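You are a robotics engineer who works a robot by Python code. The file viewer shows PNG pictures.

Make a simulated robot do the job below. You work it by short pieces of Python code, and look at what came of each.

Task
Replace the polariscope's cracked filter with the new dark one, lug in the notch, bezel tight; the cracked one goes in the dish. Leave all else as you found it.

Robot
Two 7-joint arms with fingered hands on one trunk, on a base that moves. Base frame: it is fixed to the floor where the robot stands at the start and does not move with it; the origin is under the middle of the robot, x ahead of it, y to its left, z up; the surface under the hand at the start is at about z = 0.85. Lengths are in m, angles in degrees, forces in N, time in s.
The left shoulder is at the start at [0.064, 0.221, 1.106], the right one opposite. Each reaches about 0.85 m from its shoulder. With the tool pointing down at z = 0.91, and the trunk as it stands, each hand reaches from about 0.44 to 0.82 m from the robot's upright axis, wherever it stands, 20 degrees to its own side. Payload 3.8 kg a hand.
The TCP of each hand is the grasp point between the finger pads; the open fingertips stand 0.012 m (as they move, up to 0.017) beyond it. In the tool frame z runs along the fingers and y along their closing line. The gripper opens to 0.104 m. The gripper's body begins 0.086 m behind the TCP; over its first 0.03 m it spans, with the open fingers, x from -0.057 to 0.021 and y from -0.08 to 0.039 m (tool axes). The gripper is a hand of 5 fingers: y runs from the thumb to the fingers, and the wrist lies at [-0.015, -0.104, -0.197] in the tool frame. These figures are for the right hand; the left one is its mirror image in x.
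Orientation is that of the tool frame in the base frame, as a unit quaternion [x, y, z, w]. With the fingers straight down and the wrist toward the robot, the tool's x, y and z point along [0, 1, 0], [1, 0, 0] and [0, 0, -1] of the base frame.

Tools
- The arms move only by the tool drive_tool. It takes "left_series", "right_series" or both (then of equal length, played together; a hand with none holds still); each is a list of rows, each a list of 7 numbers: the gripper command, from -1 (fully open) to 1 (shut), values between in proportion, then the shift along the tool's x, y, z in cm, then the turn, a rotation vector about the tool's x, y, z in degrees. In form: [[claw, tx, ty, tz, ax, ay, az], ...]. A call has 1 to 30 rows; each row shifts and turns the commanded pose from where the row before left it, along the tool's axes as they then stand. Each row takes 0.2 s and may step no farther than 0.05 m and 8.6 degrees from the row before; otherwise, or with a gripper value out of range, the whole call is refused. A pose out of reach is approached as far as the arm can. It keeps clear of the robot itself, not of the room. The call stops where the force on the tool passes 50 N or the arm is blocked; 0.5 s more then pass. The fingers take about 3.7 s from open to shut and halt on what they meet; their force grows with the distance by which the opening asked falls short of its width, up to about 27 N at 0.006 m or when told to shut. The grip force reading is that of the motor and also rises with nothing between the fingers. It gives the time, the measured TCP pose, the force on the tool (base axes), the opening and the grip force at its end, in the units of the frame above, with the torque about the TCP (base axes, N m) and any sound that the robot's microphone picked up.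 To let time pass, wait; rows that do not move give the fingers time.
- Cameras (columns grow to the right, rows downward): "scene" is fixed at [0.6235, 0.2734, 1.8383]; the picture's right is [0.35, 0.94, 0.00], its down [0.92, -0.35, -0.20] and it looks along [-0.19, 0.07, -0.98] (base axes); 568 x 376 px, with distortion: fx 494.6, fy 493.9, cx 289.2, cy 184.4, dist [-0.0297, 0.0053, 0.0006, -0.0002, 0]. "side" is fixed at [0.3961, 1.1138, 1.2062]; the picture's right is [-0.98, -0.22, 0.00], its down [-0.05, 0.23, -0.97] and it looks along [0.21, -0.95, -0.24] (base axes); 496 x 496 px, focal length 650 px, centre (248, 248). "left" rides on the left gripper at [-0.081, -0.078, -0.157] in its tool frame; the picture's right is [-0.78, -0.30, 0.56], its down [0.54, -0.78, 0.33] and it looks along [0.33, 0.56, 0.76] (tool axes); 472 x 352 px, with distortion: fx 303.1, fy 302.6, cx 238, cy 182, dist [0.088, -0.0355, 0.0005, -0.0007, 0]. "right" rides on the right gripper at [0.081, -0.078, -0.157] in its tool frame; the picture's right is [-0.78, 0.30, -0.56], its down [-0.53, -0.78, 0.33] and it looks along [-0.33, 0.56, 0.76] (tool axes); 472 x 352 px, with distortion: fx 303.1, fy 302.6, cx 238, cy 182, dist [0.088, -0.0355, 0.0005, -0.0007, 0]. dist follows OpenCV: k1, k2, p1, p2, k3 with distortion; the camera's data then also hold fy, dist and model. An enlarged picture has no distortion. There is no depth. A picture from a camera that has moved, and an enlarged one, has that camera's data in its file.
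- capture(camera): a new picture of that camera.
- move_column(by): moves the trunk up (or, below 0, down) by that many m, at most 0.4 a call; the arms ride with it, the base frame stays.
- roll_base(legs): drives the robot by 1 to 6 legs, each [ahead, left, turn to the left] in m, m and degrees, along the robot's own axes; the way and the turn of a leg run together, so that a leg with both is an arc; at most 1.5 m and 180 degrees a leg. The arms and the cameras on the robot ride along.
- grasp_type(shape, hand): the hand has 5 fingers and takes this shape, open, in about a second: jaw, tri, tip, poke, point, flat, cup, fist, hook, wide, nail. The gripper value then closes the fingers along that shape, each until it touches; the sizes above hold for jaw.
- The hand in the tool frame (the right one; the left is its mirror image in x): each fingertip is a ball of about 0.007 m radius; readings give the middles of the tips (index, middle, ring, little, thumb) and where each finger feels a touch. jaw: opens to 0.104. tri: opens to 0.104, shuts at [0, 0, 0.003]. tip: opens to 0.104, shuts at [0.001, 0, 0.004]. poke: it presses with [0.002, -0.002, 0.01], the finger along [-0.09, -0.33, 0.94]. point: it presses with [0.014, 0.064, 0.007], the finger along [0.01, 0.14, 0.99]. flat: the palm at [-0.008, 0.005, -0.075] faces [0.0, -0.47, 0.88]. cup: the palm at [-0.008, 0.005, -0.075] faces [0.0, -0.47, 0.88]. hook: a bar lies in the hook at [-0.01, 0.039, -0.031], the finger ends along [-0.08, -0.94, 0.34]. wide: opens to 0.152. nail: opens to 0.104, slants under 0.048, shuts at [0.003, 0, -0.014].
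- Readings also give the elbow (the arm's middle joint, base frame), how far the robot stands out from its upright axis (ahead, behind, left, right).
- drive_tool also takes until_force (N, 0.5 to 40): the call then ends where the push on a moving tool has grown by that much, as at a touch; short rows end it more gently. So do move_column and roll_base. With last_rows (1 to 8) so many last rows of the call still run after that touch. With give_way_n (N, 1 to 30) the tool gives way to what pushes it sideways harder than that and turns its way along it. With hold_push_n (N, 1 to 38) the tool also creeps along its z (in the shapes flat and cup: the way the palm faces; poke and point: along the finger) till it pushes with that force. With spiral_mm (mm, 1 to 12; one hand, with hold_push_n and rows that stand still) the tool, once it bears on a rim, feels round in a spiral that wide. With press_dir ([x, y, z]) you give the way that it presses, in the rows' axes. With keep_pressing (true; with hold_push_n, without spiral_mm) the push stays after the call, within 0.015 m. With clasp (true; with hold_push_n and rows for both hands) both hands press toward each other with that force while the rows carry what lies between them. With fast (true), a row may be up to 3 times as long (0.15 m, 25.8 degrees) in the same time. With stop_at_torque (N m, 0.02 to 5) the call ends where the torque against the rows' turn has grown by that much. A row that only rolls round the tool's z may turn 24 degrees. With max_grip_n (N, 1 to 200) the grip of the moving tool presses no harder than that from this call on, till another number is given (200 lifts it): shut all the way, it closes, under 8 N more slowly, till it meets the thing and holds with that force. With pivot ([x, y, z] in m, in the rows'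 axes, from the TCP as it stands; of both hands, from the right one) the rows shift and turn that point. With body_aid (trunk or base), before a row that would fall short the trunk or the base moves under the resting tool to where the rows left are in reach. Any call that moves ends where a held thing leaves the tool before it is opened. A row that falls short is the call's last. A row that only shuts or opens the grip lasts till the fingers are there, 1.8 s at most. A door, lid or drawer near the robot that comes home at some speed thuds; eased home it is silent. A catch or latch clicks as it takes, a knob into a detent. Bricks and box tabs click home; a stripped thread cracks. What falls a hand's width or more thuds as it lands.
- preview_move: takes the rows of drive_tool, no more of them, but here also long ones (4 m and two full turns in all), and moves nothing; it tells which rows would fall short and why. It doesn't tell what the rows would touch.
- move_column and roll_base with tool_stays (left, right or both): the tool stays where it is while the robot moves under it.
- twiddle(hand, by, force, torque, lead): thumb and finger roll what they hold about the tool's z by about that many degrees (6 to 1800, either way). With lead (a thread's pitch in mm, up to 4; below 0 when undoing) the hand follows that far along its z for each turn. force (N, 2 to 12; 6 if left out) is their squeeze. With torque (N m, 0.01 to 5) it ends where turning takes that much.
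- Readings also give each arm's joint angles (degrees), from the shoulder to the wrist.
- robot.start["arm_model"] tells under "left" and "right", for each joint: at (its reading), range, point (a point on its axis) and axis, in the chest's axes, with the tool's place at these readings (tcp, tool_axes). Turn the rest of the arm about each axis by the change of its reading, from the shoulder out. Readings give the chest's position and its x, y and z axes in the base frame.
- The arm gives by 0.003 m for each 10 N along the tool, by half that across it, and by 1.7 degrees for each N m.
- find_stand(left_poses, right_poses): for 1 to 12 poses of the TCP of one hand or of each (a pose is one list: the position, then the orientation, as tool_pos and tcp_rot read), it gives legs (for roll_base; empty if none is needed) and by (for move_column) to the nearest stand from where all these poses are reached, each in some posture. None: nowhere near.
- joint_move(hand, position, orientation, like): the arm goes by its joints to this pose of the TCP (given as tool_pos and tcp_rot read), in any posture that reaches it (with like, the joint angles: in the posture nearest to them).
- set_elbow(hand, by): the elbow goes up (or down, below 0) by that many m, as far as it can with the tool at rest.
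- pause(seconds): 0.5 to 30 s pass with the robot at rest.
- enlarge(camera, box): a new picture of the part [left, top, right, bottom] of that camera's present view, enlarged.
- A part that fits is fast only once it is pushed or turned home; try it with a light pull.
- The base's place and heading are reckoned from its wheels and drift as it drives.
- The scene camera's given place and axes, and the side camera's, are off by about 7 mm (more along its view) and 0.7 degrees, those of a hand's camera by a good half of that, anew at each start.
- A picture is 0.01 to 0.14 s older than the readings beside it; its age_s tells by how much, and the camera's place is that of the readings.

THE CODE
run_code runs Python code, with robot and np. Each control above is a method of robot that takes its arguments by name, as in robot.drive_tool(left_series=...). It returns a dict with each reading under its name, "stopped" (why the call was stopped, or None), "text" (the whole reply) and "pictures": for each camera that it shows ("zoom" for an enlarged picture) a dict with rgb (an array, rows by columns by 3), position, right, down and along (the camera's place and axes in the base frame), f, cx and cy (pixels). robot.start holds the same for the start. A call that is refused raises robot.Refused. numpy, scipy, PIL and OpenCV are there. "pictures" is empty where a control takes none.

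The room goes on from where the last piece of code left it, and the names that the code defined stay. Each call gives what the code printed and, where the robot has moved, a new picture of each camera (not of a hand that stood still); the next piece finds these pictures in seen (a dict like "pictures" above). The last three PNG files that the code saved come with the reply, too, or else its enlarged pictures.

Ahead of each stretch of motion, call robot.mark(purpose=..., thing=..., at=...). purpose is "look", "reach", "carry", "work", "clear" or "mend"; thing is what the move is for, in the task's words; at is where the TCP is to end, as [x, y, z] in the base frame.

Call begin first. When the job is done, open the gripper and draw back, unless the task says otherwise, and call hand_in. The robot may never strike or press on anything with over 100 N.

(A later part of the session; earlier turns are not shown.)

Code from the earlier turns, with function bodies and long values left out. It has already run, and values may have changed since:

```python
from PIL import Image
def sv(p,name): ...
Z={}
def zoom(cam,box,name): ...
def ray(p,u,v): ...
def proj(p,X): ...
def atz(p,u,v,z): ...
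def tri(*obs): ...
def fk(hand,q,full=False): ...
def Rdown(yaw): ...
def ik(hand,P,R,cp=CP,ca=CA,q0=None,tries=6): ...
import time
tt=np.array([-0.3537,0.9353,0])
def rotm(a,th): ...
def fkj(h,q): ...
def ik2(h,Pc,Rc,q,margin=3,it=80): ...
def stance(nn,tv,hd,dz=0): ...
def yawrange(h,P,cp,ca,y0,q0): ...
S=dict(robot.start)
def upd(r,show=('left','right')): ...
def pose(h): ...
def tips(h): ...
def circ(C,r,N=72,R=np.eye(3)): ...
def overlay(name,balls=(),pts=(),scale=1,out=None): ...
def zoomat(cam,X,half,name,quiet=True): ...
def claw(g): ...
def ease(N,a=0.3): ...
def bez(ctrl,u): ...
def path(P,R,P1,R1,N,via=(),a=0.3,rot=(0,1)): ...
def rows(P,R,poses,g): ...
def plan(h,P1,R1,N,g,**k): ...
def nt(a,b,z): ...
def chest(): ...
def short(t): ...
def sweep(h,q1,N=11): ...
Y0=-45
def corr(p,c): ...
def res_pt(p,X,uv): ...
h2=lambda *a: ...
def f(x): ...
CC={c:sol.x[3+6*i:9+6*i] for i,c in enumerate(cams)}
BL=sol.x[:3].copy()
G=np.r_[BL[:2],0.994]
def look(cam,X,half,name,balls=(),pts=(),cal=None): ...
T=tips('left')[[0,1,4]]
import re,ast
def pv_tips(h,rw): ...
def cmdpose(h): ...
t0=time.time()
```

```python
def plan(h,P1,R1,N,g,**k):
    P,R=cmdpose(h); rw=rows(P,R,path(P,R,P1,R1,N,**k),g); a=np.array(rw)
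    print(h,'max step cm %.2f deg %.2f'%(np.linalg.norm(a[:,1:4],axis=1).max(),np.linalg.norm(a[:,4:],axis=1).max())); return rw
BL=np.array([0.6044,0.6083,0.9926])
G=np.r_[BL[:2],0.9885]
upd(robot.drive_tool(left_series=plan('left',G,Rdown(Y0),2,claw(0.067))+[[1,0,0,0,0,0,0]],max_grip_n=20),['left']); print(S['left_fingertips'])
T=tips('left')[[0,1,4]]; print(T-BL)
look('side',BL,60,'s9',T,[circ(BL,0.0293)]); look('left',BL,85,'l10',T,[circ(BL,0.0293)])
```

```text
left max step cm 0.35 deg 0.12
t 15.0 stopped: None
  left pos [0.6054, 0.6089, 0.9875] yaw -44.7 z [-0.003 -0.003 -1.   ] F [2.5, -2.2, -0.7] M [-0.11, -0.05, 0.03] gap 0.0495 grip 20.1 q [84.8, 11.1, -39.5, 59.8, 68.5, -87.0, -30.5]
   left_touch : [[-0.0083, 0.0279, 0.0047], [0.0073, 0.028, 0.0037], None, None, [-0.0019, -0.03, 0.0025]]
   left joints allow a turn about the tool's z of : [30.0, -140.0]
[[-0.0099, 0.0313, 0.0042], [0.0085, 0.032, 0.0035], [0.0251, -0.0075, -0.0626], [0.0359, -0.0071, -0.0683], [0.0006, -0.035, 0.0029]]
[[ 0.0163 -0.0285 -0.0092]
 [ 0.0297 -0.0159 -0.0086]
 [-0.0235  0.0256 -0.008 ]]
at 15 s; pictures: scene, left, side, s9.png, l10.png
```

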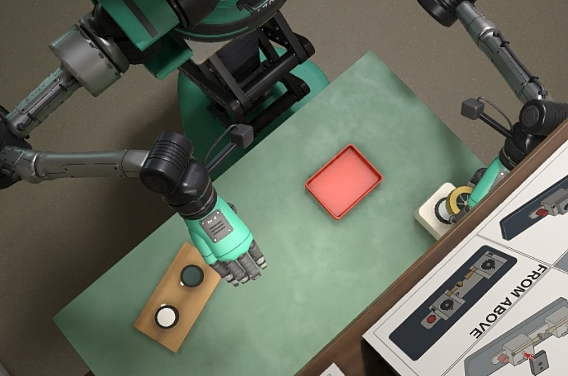

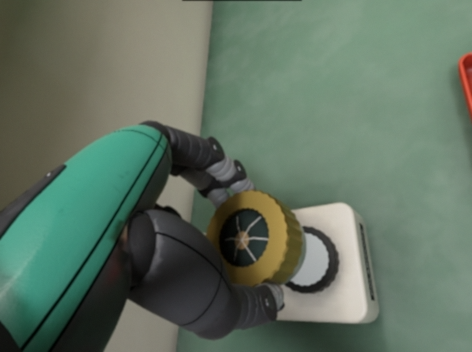

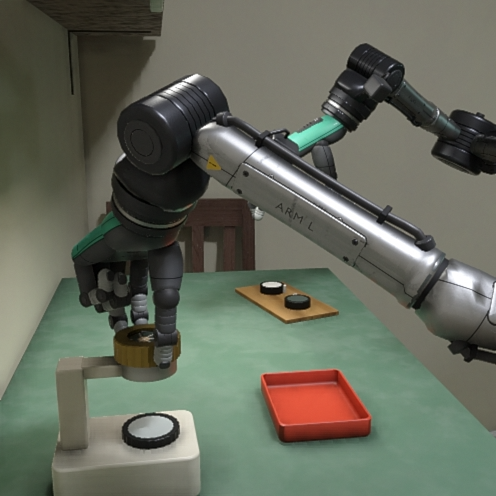

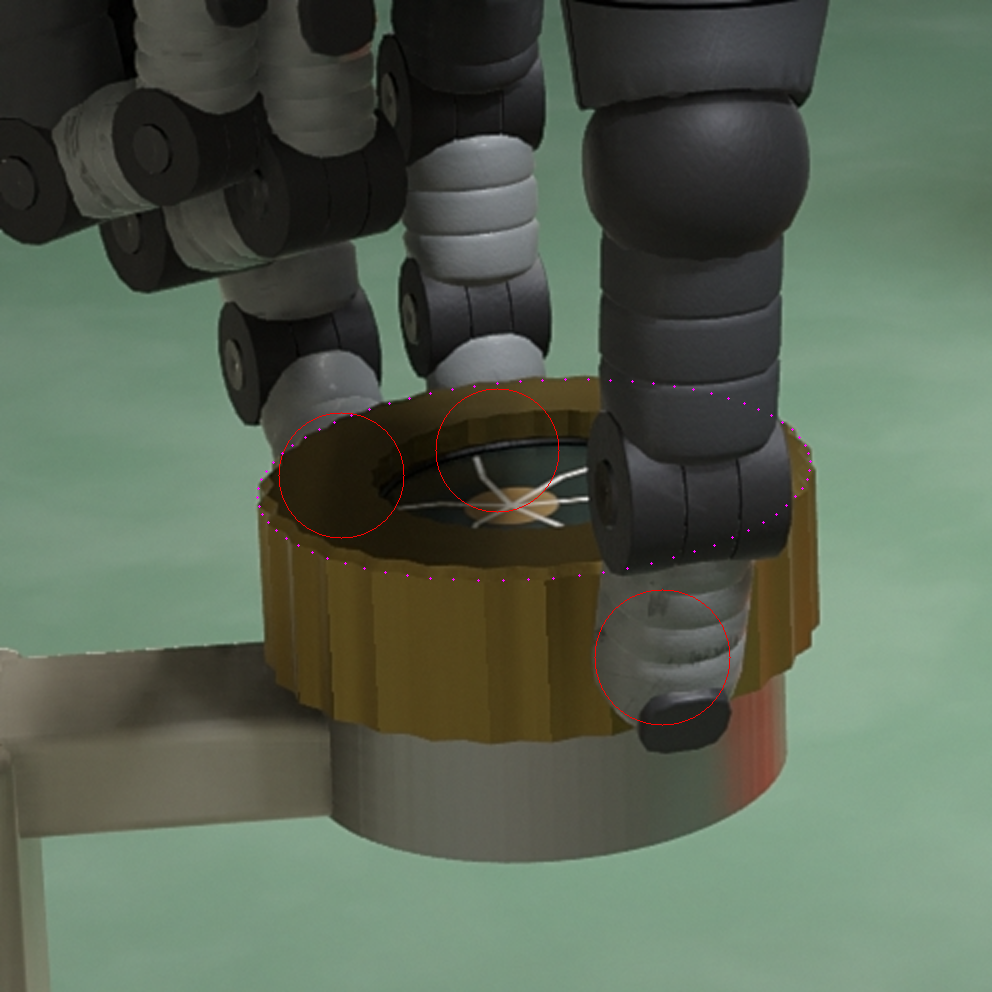

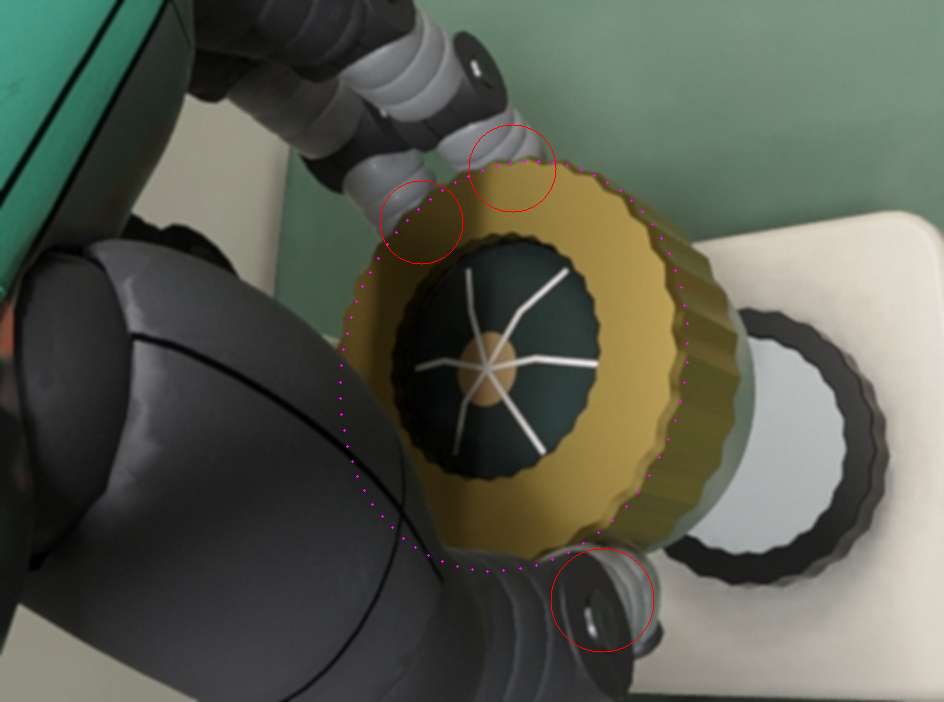

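```python
def fixed(name,box=(90,305,200,415),cam='side',pts=(),balls=()):
    p=robot.enlarge(camera=cam,box=list(box))['pictures']['zoom']; Z[name+'_raw']=p; Z[name]=corr(p,CC[cam]) if cam in CC else p; overlay(name,balls,pts,scale=2)
fixed('f0'); fixed('b0',(30,300,226,496))
def turnrows(h,C,y0,y1,z0,z1,N,g,off=np.zeros(3)):
    P,R=cmdpose(h); s=ease(N,0.25)
    poses=[(np.r_[C[:2],z0+(z1-z0)*k]-Rdown(y0+(y1-y0)*k)@off,Rdown(y0+(y1-y0)*k)) for k in s]
    return rows(P,R,poses,g)
BL=np.array([0.6048,0.6079,0.9926])
robot.mark(purpose='work',thing='bezel',at=[0.605,0.608,0.989])
upd(robot.drive_tool(left_series=turnrows('left',BL,-45,-30,0.9885,0.9887,4,1),stop_at_torque=0.8),['left']); print(S['left_fingertips'])
fixed('f1'); fixed('b1',(30,300,226,496))
Image.fromarray(np.hstack([Z['b0']['rgb'],Z['b1']['rgb'],np.clip(np.abs(Z['b0']['rgb'].astype(int)-Z['b1']['rgb'])*3,0,255)]).astype(np.uint8)).save('d.png')
```

```text
t 16.4 stopped: None
  left pos [0.6056, 0.6084, 0.9875] yaw -30.2 z [ 0.002 -0.003 -1.   ] F [2.6, -0.5, 0.7] M [-0.02, -0.03, -0.19] gap 0.0487 grip 19.8 q [83.0, 14.4, -42.7, 69.1, 62.4, -83.7, -12.0]
   left_touch : [[-0.0081, 0.0277, 0.0045], [0.0068, 0.0282, 0.0036], None, None, [-0.0004, -0.0308, 0.003]]
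   left joints allow a turn about the tool's z of : [40.0, -120.0]
[[-0.0099, 0.0313, 0.0042], [0.0077, 0.0322, 0.0035], [0.025, -0.0039, -0.0661], [0.0372, -0.0054, -0.0711], [0.0009, -0.0364, 0.0025]]
at 16 s; pictures: scene, left, side, f1.png, b1.png, d.png
```

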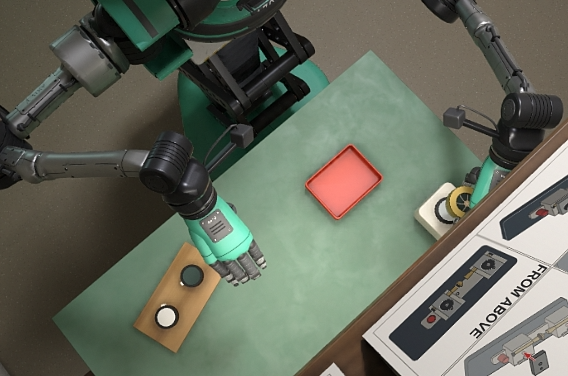

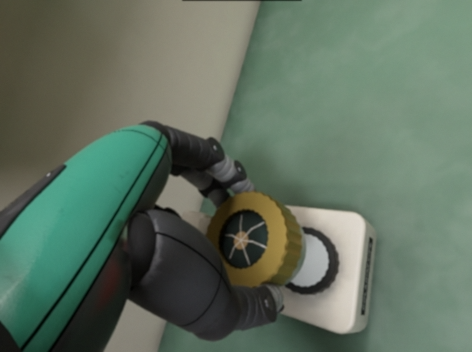

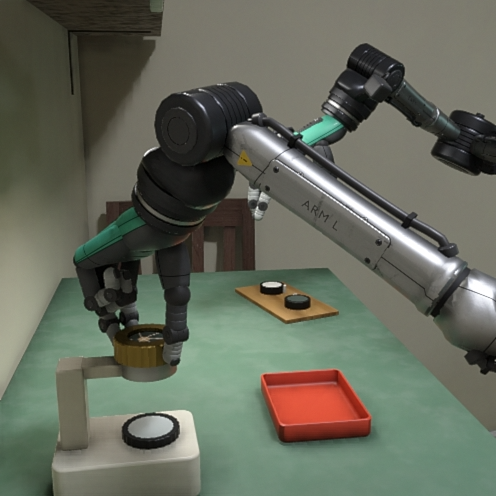

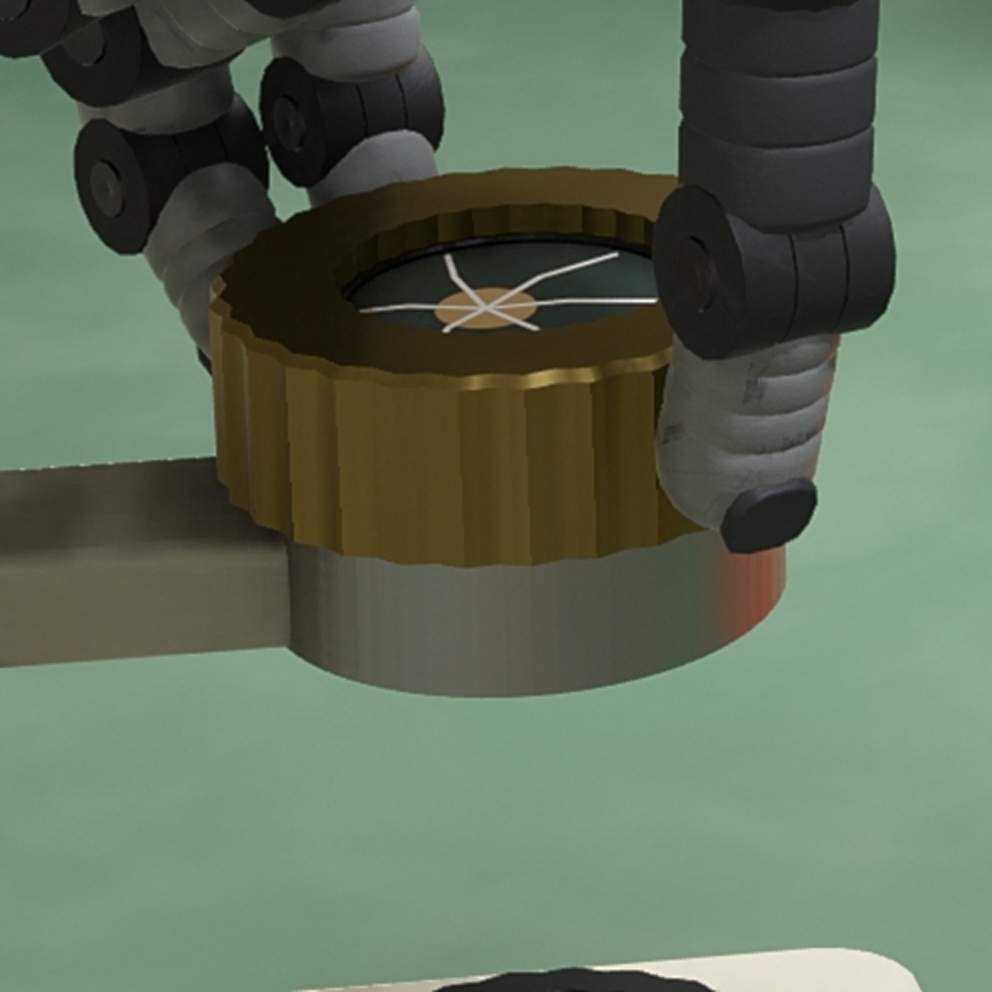

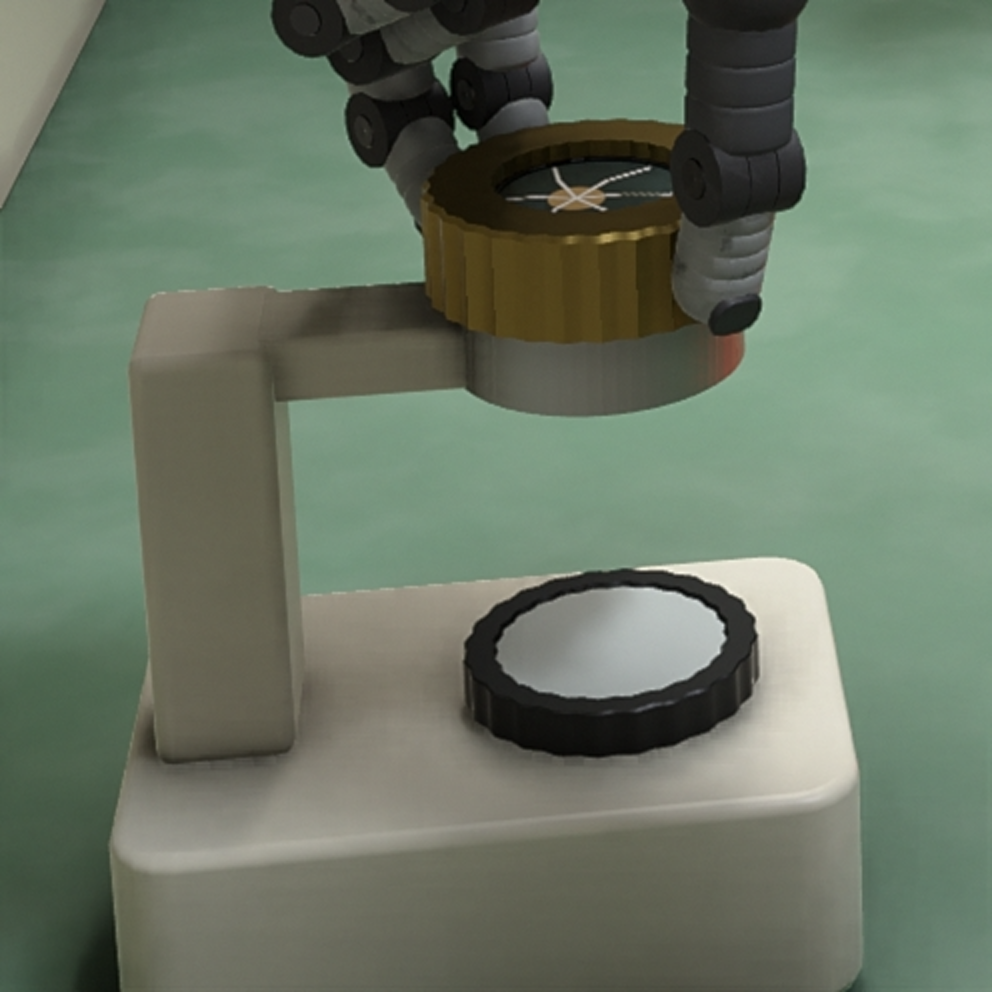

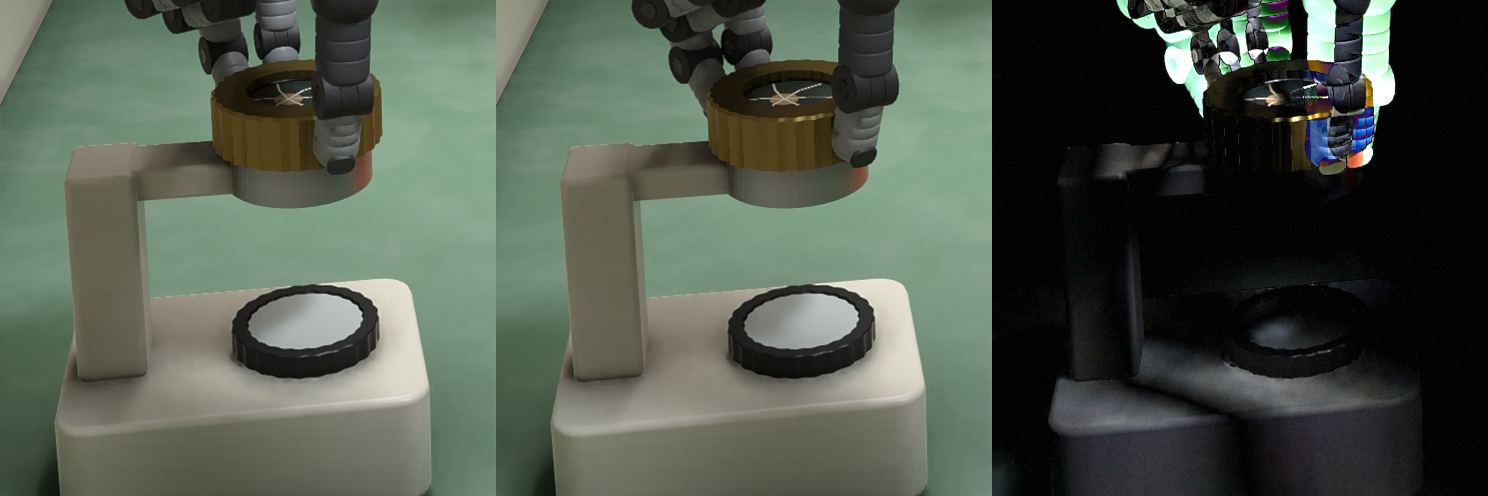

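```python
BL=np.array([0.6052,0.6079,0.9926])
upd(robot.drive_tool(left_series=turnrows('left',BL,-30,75,0.9887,0.9895,9,1),stop_at_torque=0.8),['left']); print(S['left_fingertips'])
fixed('f2'); look('left',BL,85,'l11',tips('left')[[0,1,4]],[circ(BL,0.0293)])
Image.fromarray(np.hstack([Z['f0']['rgb'],Z['f2']['rgb']]).astype(np.uint8)).save('d.png')
def bottom_edge(name,cols=range(170,330,20)):
    im=Z[name]['rgb'].astype(float); y=(im[...,0]-im[...,2])/(im.sum(2)+10); out=[]
    for c in cols:
        v=y[230:330,c-5:c+6].mean(1); g=-np.diff(v); k=g.argmax(); w=np.clip(g[max(k-3,0):k+4],0,None); out.append(230+max(k-3,0)+(w*np.arange(len(w))).sum()/w.sum())
    return np.array(out)
print((bottom_edge('f0')-bottom_edge('f1')).round(1),(bottom_edge('f0')-bottom_edge('f2')).round(1), proj(Z['f0'],BL+0.029*tt+[0,0,-0.018])-proj(Z['f0'],BL+0.029*tt+[0,0,-0.017]))
```

```text
t 18.6 stopped: None
  left pos [0.6043, 0.6094, 0.9872] yaw 75.1 z [ 0.002 -0.    -1.   ] F [-2.0, 2.9, -2.3] M [0.06, 0.0, -0.05] gap 0.0483 grip 20.1 q [100.2, -1.1, -71.8, 53.1, 40.0, -111.2, 94.8]
   left_touch : [[-0.008, 0.0271, 0.0045], [0.007, 0.0265, 0.0043], None, None, [-0.001, -0.0308, 0.0035]]
   left joints allow a turn about the tool's z of : [150.0, -20.0]
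[[-0.0094, 0.0316, 0.0043], [0.009, 0.0315, 0.0036], [0.025, -0.0039, -0.0661], [0.0372, -0.0054, -0.0711], [-0.0015, -0.0364, 0.0025]]
[ 0.2  0.3 -0.   0.2  0.3  0.   0.3  1.4] [ 3.4 -0.1  0.9  1.7  1.8  1.3  1.7  2.7] [[0.2168 4.9103]]
at 19 s; pictures: scene, left, side, f2.png, l11.png, d.png
```

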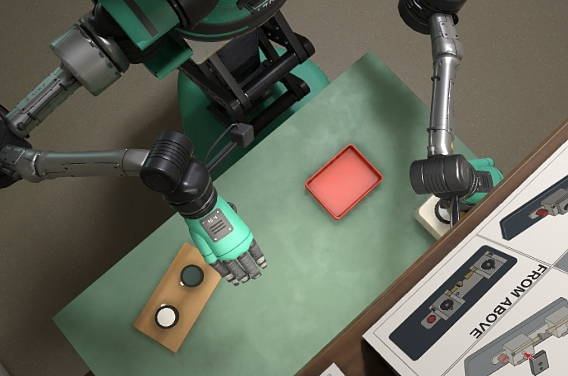

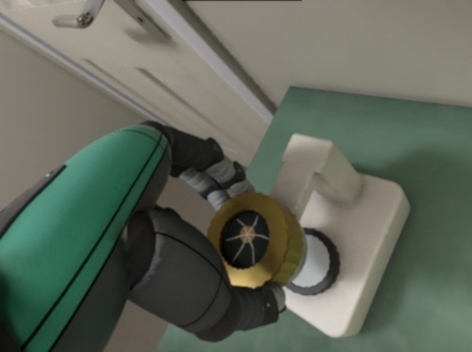

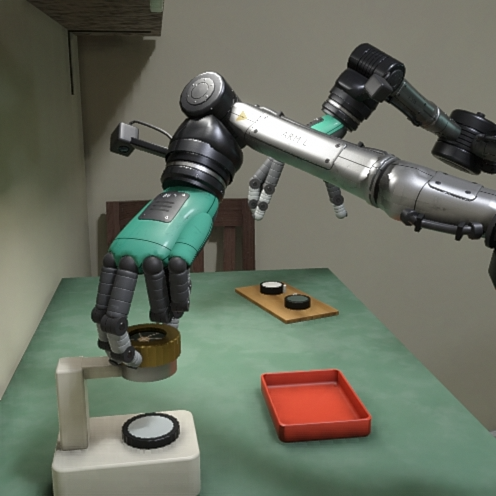

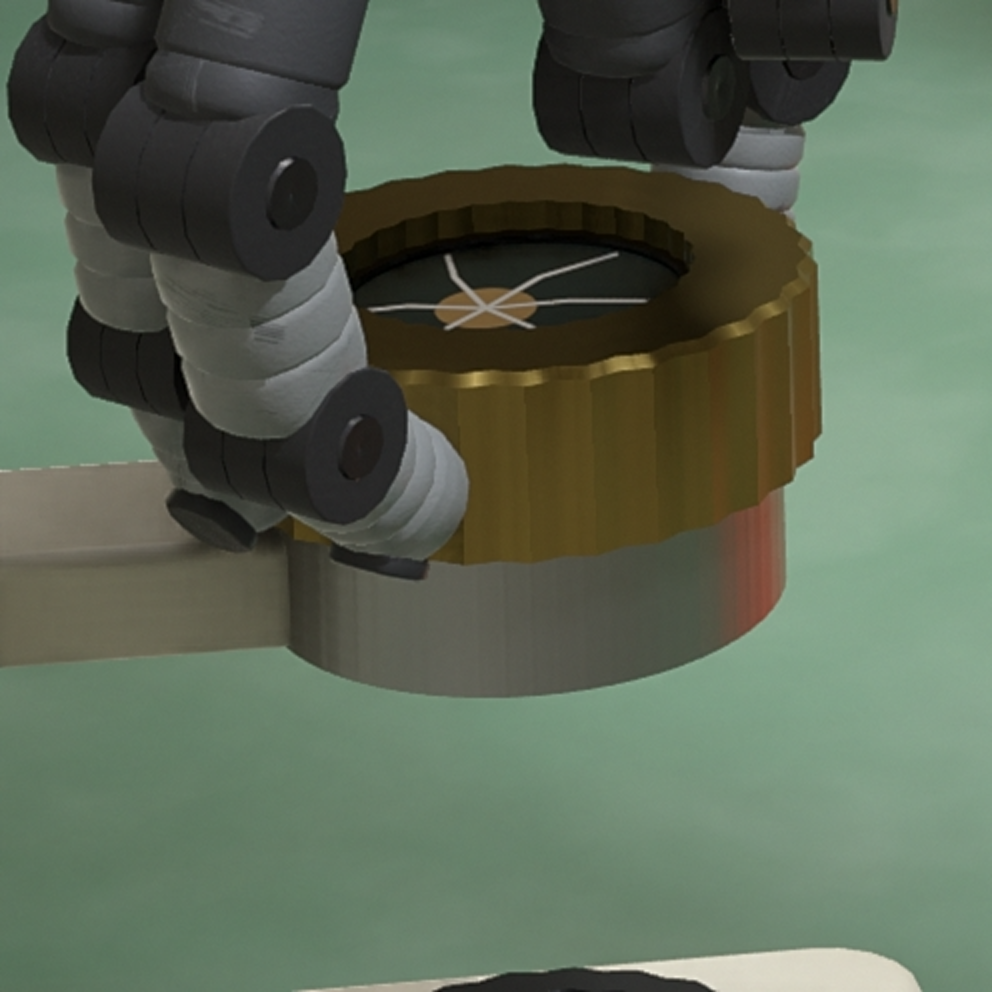

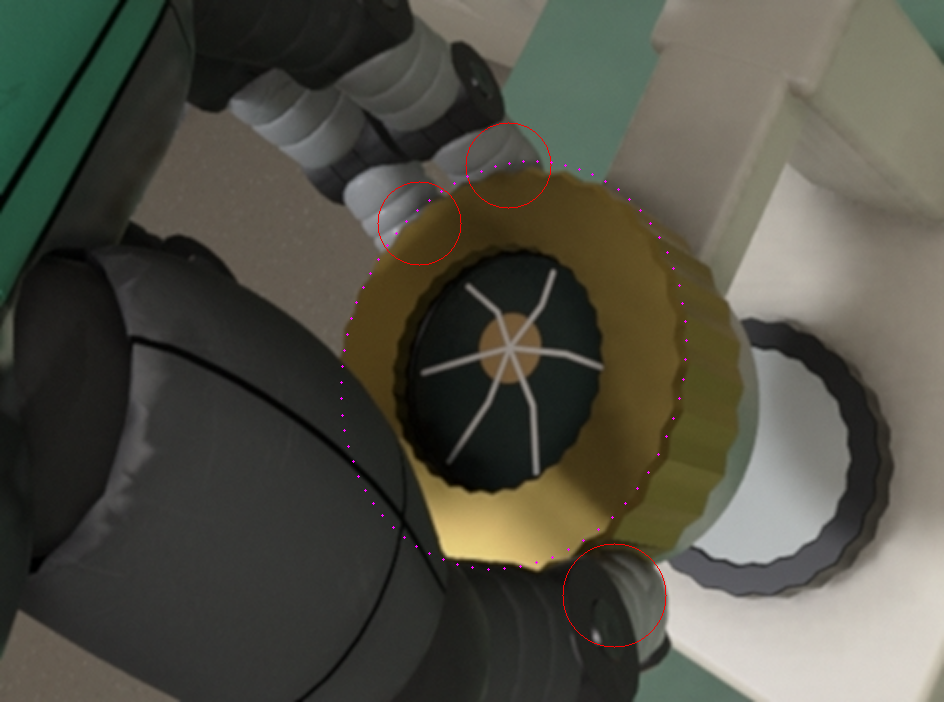

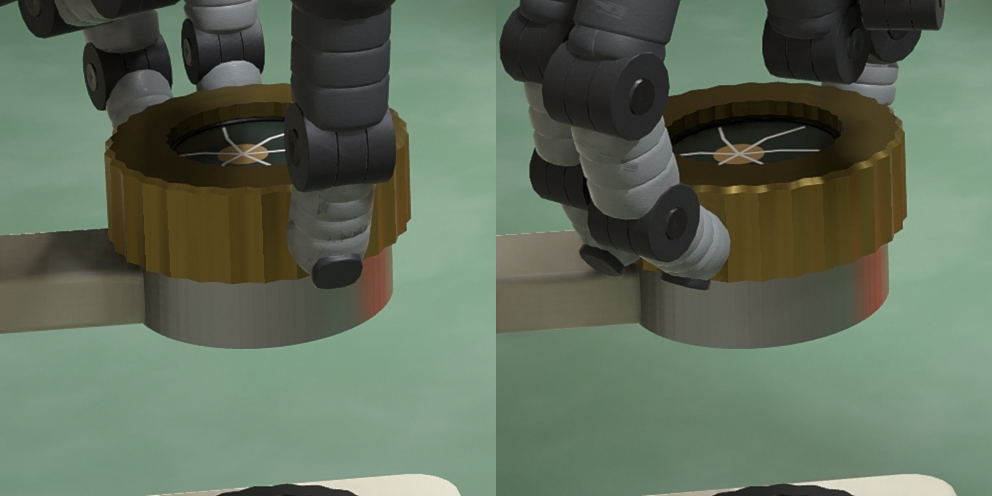

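```python
BL=np.array([0.6049,0.6083,0.9926])
def rise(name):
    c=range(250,340,10); return float(np.median(bottom_edge('f2',c)-bottom_edge(name,c))/4.91+0.34)
yaw=75; turned=120; zc=0.9895
GO=claw(0.066)
def undo_stroke(ya=-58,yb=80):
    global yaw,turned,zc
    zg=0.9888+turned/360*0.001
    rw=[[GO,0,0,0,0,0,0]]+turnrows('left',BL,yaw,ya,zc,zg,8,GO)+[[1,0,0,0,0,0,0]]
    r=upd(robot.drive_tool(left_series=rw,max_grip_n=14),['left'])
    if r['stopped']: return False
    r=upd(robot.drive_tool(left_series=turnrows('left',BL,ya,yb,zg,zg+0.0022,10,1),stop_at_torque=0.6),['left'])
    yaw=yb; turned+=yb-ya; zc=zg+0.0022
    fixed('f3'); print('turned',turned,'rise mm',rise('f3'))
    return not r['stopped']
undo_stroke()
```

```text
t 23.1 stopped: None
  left pos [0.604, 0.6089, 0.9891] yaw -58.1 z [-0.005 -0.004 -1.   ] F [-0.5, -1.3, -0.1] M [-0.03, 0.02, 0.0] gap 0.0519 grip 14.3 q [94.1, 12.5, -54.7, 48.5, 89.0, -84.6, -46.2]
   left_touch : [[-0.0073, 0.029, 0.0033], [0.0082, 0.0288, 0.0043], None, None, [-0.0003, -0.0303, 0.0028]]
   left joints allow a turn about the tool's z of : [10.0, -150.0]
t 25.9 stopped: None
  left pos [0.6055, 0.6081, 0.9896] yaw 80.1 z [ 0.  0. -1.] F [2.3, 0.3, -4.8] M [0.02, 0.01, -0.05] gap 0.0506 grip 13.8 q [102.7, -3.6, -74.9, 47.8, 43.6, -111.7, 98.6]
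   left_touch : [[-0.0067, 0.0285, 0.0033], [0.0083, 0.0282, 0.0045], None, None, [0.0015, -0.0312, 0.0033]]
   left joints allow a turn about the tool's z of : [150.0, -10.0]
turned 258 rise mm 0.8042258641566817
at 26 s; pictures: scene, left, side, f3.png
```

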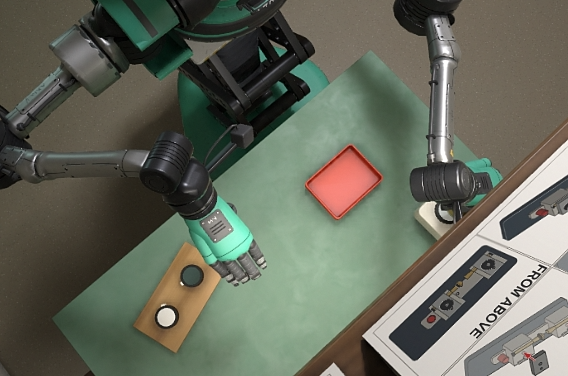

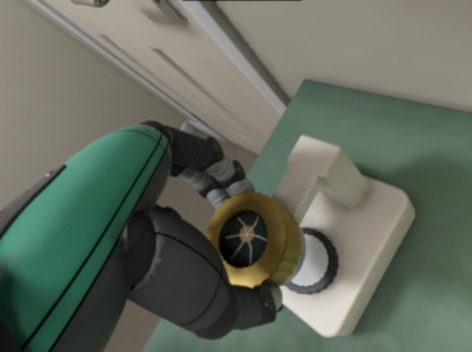

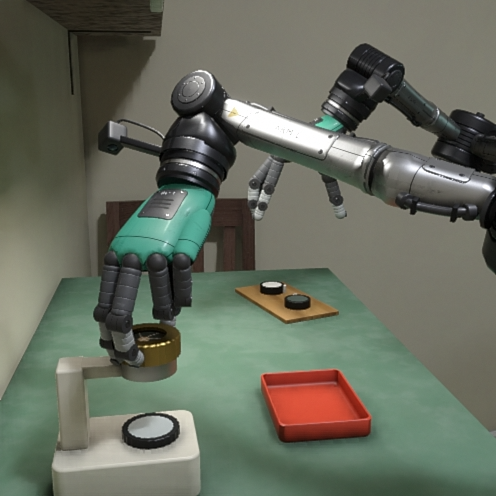

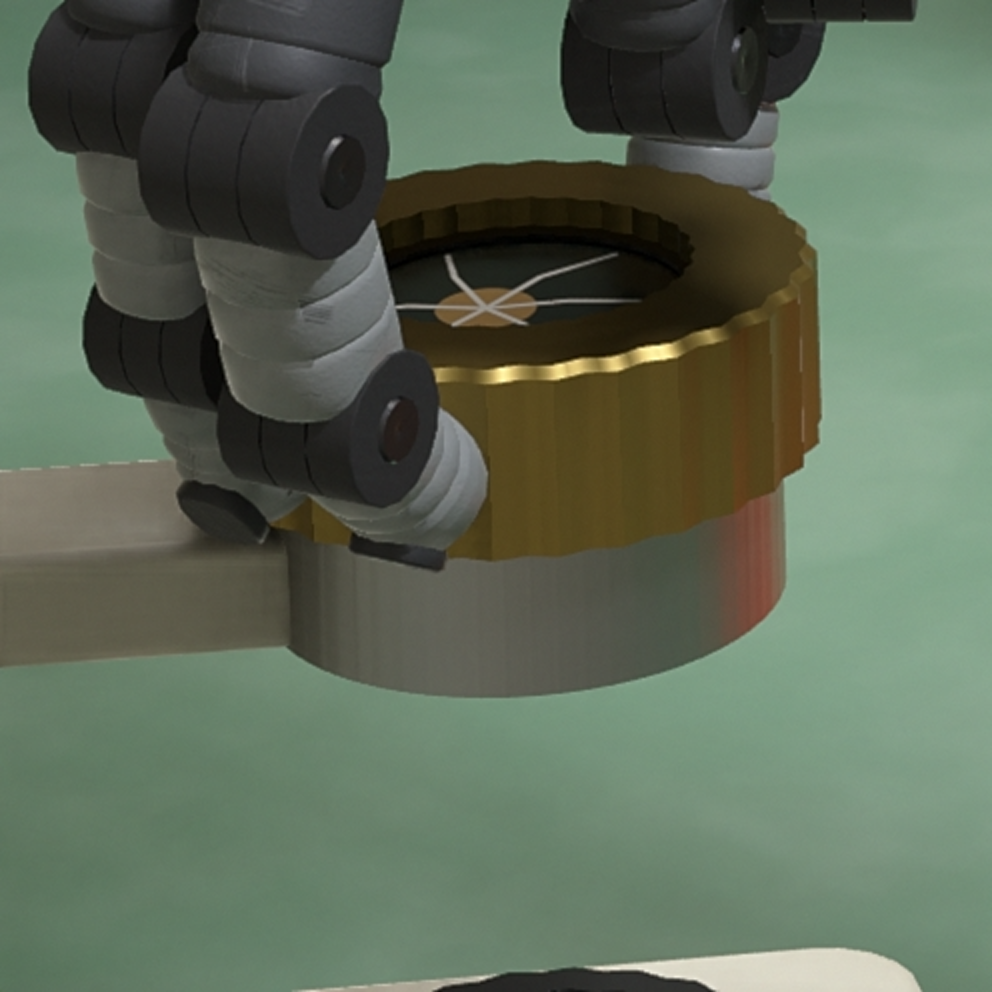

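```python
for k in range(4):
    ok=undo_stroke()
    if not ok or S['left_contact_force'][2]>-2.2 or rise('f3')>turned/360*1.2+0.4: break
```

```text
t 31.2 stopped: None
  left pos [0.6055, 0.6083, 0.9891] yaw -58.0 z [-0.001 -0.002 -1.   ] F [0.0, -1.3, -0.7] M [-0.02, -0.04, -0.02] gap 0.0516 grip 14.0 q [95.3, 13.3, -57.9, 48.6, 92.0, -83.3, -46.2]
   left_touch : [[-0.0077, 0.0286, 0.0034], [0.0075, 0.0291, 0.0041], None, None, [-0.0008, -0.029, 0.0024]]
   left joints allow a turn about the tool's z of : [10.0, -150.0]
t 33.8 stopped: None
  left pos [0.6049, 0.6102, 0.9911] yaw 80.1 z [-0.002  0.002 -1.   ] F [-2.7, -0.6, -6.4] M [0.06, 0.03, -0.03] gap 0.0504 grip 13.6 q [104.0, -3.4, -77.7, 47.5, 46.9, -110.9, 99.4]
   left_touch : [[-0.007, 0.0286, 0.0035], [0.0084, 0.0269, 0.0045], None, None, [-0.0004, -0.0302, 0.003]]
   left joints allow a turn about the tool's z of : [150.0, -10.0]
turned 396 rise mm 1.0810927174234966
t 39.6 stopped: None
  left pos [0.6039, 0.6082, 0.9886] yaw -57.7 z [ 0.001 -0.004 -1.   ] F [0.0, -1.3, -0.2] M [-0.02, 0.03, 0.03] gap 0.0518 grip 14.0 q [95.9, 13.8, -60.0, 48.7, 93.9, -82.3, -46.1]
   left_touch : [[-0.0082, 0.0297, 0.004], [0.0082, 0.0295, 0.0034], None, None, [0.0007, -0.03, 0.0028]]
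   left joints allow a turn about the tool's z of : [10.0, -150.0]
t 42.0 stopped: None
  left pos [0.6058, 0.6088, 0.9904] yaw 80.0 z [ 0.  0. -1.] F [-2.0, -2.1, -6.7] M [-0.06, 0.0, -0.02] gap 0.0504 grip 13.9 q [106.4, -3.2, -82.4, 47.1, 52.2, -109.1, 100.6]
   left_touch : [[-0.007, 0.028, 0.0037], [0.0082, 0.0288, 0.0043], None, None, [-0.0006, -0.0299, 0.0026]]
   left joints allow a turn about the tool's z of : [150.0, -10.0]
turned 534 rise mm 1.960079742674659
t 47.1 stopped: None
  left pos [0.6048, 0.6091, 0.9907] yaw -57.8 z [-0.001 -0.002 -1.   ] F [0.1, 0.4, -0.4] M [-0.02, -0.01, -0.01] gap 0.0523 grip 14.3 q [97.6, 14.6, -63.2, 48.8, 97.0, -81.4, -46.3]
   left_touch : [[-0.0082, 0.0295, 0.0042], [0.0082, 0.0288, 0.004], None, None, [-0.0001, -0.0291, 0.0032]]
   left joints allow a turn about the tool's z of : [10.0, -150.0]
t 49.6 stopped: None
  left pos [0.6046, 0.6086, 0.9903] yaw 80.1 z [ 0.004  0.002 -1.   ] F [-1.0, -2.4, -4.6] M [-0.02, 0.0, -0.01] gap 0.0504 grip 13.7 q [106.7, -2.8, -83.7, 47.7, 53.6, -108.7, 101.3]
   left_touch : [[-0.0075, 0.0277, 0.0037], [0.0081, 0.0275, 0.0045], None, None, [0.0013, -0.03, 0.003]]
   left joints allow a turn about the tool's z of : [150.0, -10.0]
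turned 672 rise mm 1.8565048990289008
t 55.0 stopped: None
  left pos [0.6059, 0.608, 0.9902] yaw -57.8 z [ 0.003 -0.003 -1.   ] F [1.9, -0.7, 0.2] M [-0.03, -0.04, 0.02] gap 0.0514 grip 14.2 q [97.4, 14.6, -63.7, 48.6, 97.4, -80.8, -46.4]
   left_touch : [[-0.0083, 0.0287, 0.004], [0.0071, 0.028, 0.0036], None, None, [0.0, -0.0297, 0.0038]]
   left joints allow a turn about the tool's z of : [10.0, -150.0]
t 57.5 stopped: None
  left pos [0.6049, 0.6101, 0.9913] yaw 80.0 z [-0.004  0.    -1.   ] F [-0.8, -0.9, -4.3] M [0.05, 0.01, -0.04] gap 0.0508 grip 14.5 q [107.4, -2.8, -85.2, 47.6, 55.4, -108.2, 101.5]
   left_touch : [[-0.0084, 0.028, 0.004], [0.0071, 0.0271, 0.0042], None, None, [-0.0002, -0.0307, 0.0029]]
   left joints allow a turn about the tool's z of : [150.0, -10.0]
turned 810 rise mm 2.3120777770724628
at 57 s; pictures: scene, side, f3.png
```

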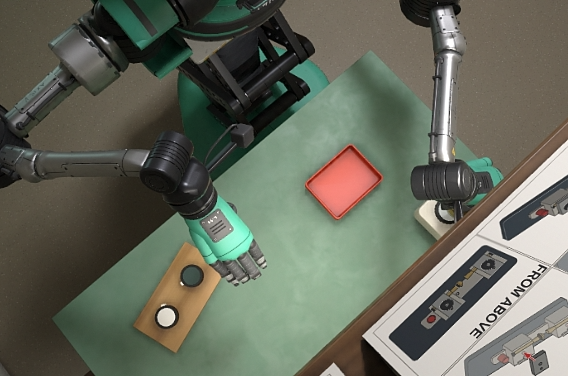

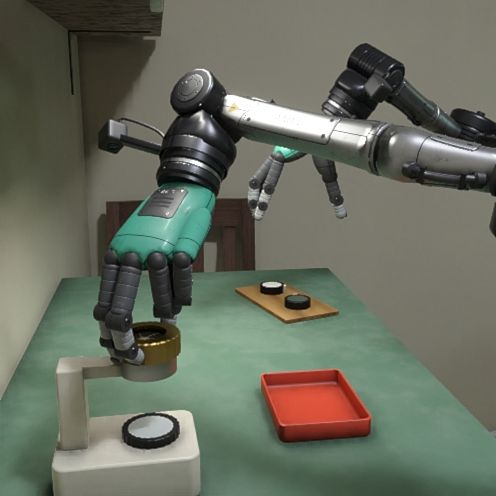

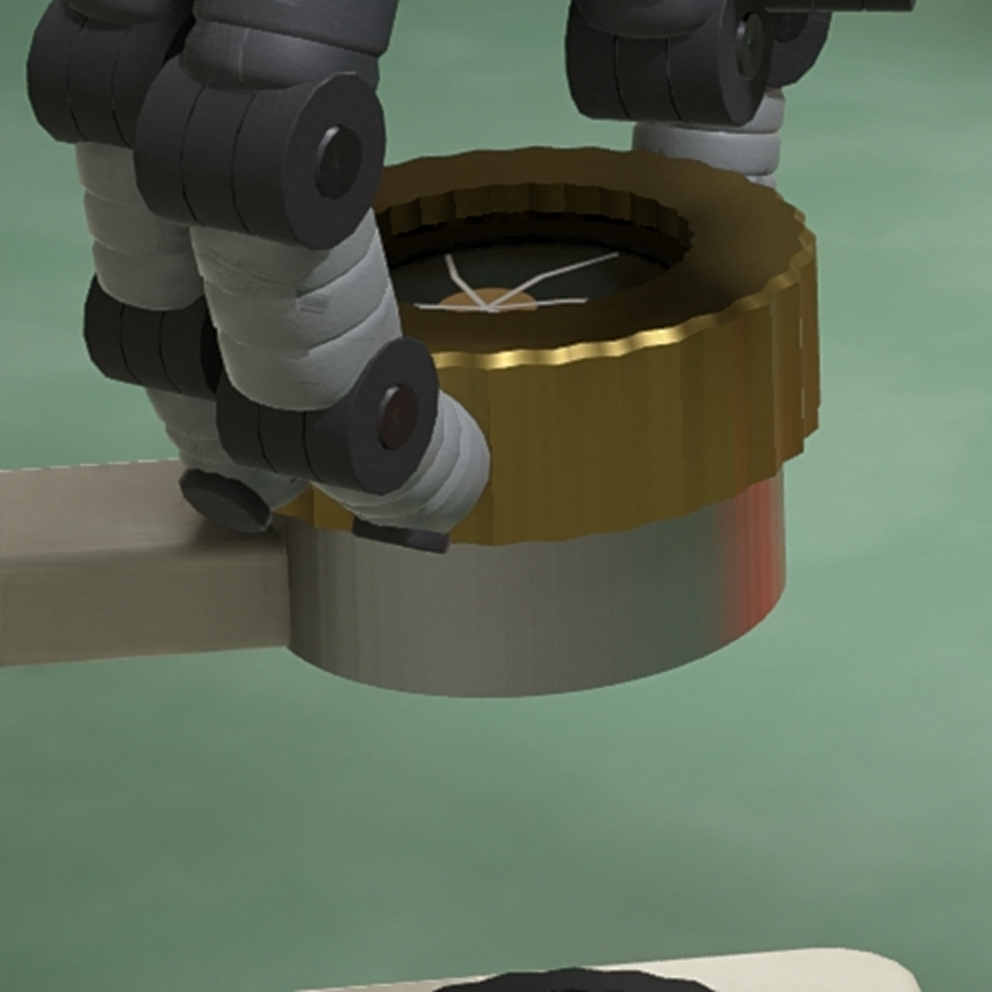

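```python
for k in range(3):
    ok=undo_stroke()
    if not ok or S['left_contact_force'][2]>-2.2 or abs(rise('f3')-turned/360)>0.6: break
```

```text
t 62.5 stopped: None
  left pos [0.6041, 0.6077, 0.9912] yaw -58.1 z [ 0.001 -0.002 -1.   ] F [0.8, 0.6, 0.5] M [-0.02, 0.02, 0.02] gap 0.0517 grip 14.2 q [98.0, 14.6, -65.1, 48.4, 98.6, -80.4, -46.6]
   left_touch : [[-0.0077, 0.0276, 0.0034], [0.0073, 0.0285, 0.004], None, None, [0.0, -0.0302, 0.0024]]
   left joints allow a turn about the tool's z of : [10.0, -150.0]
t 65.0 stopped: None
  left pos [0.6048, 0.6081, 0.991] yaw 80.0 z [ 0.002 -0.004 -1.   ] F [-1.1, -1.3, -4.0] M [-0.02, 0.0, -0.01] gap 0.0505 grip 14.0 q [108.7, -2.6, -87.9, 47.6, 58.6, -107.1, 102.2]
   left_touch : [[-0.008, 0.0271, 0.0035], [0.0069, 0.0281, 0.0038], None, None, [0.0013, -0.0314, 0.003]]
   left joints allow a turn about the tool's z of : [150.0, -10.0]
turned 948 rise mm 2.6007535429767348
t 69.6 stopped: None
  left pos [0.6042, 0.6085, 0.9914] yaw -58.1 z [ 0.001 -0.004 -1.   ] F [0.2, -0.3, 0.2] M [-0.01, -0.01, 0.0] gap 0.0517 grip 14.1 q [99.8, 15.3, -69.1, 48.4, 102.5, -79.0, -46.9]
   left_touch : [[-0.0089, 0.0277, 0.0042], [0.0083, 0.0283, 0.0037], None, None, [0.0003, -0.03, 0.0028]]
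   left joints allow a turn about the tool's z of : [10.0, -150.0]
t 72.7 stopped: None
  left pos [0.6043, 0.6088, 0.9946] yaw 80.2 z [ 0.002 -0.002 -1.   ] F [0.3, 0.3, -1.1] M [0.02, -0.03, 0.02] gap 0.0505 grip 14.4 q [109.3, -2.9, -88.7, 47.1, 59.5, -106.9, 102.3]
   left_touch : [[-0.0083, 0.0279, 0.004], [0.0078, 0.0277, 0.0032], None, None, [0.0007, -0.0316, 0.0024]]
   left joints allow a turn about the tool's z of : [150.0, -10.0]
turned 1086 rise mm 5.740607614304876
at 73 s; pictures: scene, left, side, f3.png
```

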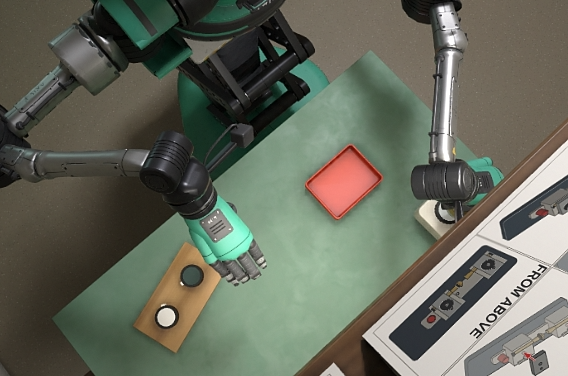

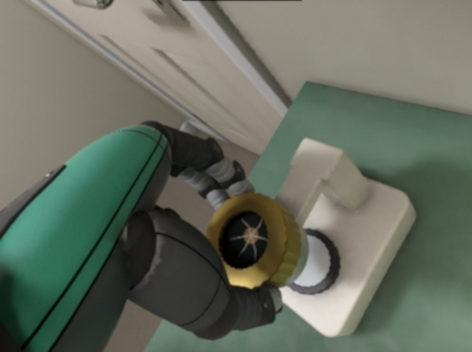

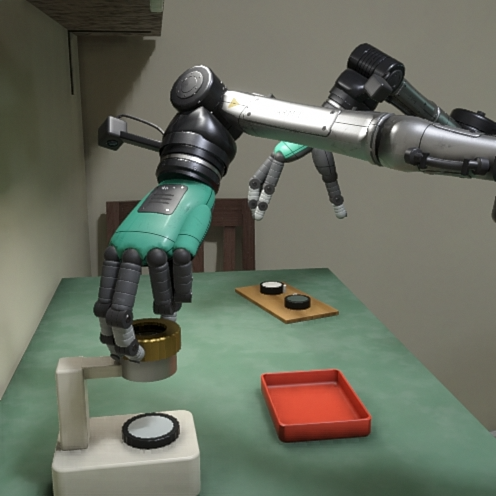

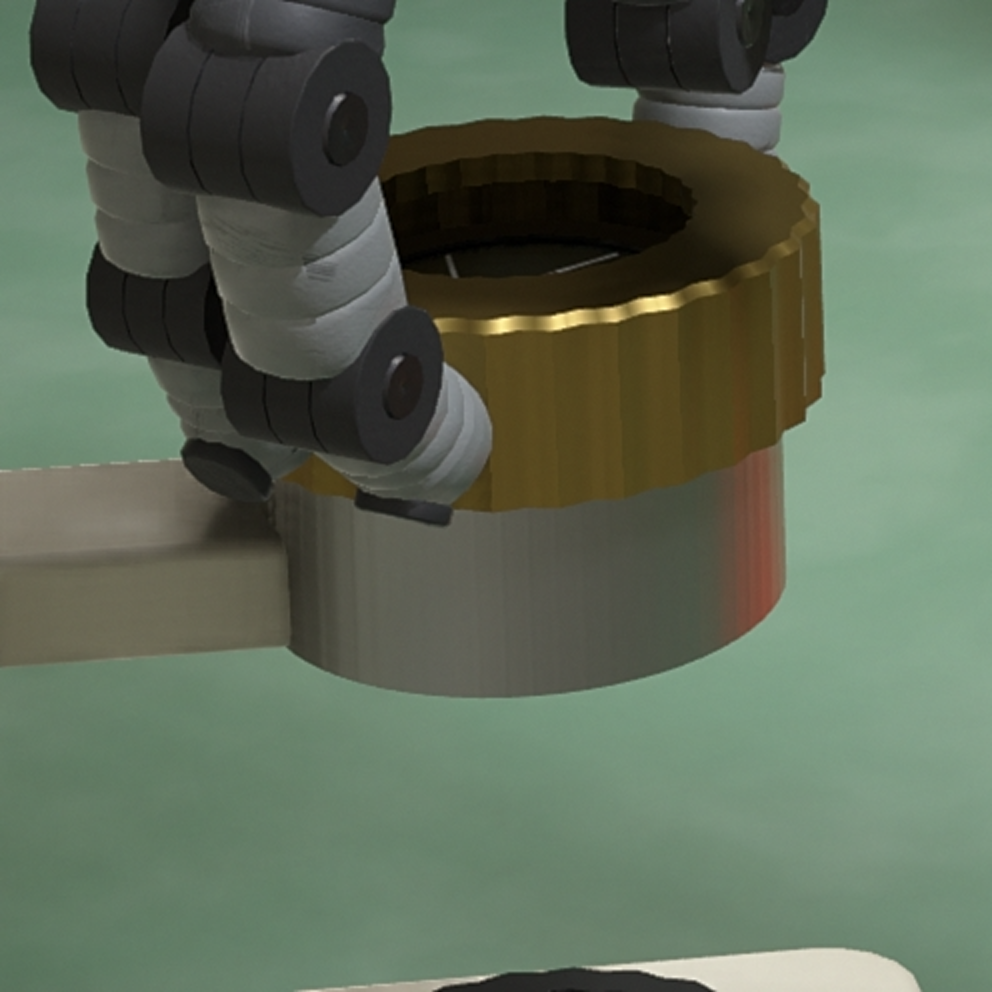

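```python
fixed('lb0',(150,160,350,310),'left'); Z['f_free']=Z['f3']; PFREE=pose('left')
UP=np.r_[BL[:2],1.035]
robot.mark(purpose='carry',thing='bezel',at=nt(0.6,0.45,1.0).tolist())
upd(robot.drive_tool(left_series=plan('left',UP,Rdown(80),7,1),until_force=7),['left'])
fixed('f4',(95,300,205,410)); look('left',BL+[0,0,-0.01],70,'l12')
```

```text
left max step cm 0.73 deg 0.00
t 75.0 stopped: None
  left pos [0.6051, 0.6095, 1.0349] yaw 80.1 z [ 0.002 -0.002 -1.   ] F [-0.2, -0.2, -1.5] M [-0.03, 0.03, 0.01] gap 0.051 grip 13.5 q [112.8, -5.0, -86.8, 42.6, 59.5, -108.8, 98.2]
   left_touch : [[-0.0069, 0.0281, 0.0042], [0.0076, 0.0281, 0.0037], None, None, [0.0012, -0.0312, 0.0027]]
   left joints allow a turn about the tool's z of : [150.0, -10.0]
at 75 s; pictures: scene, left, side, lb0.png, f4.png, l12.png
```

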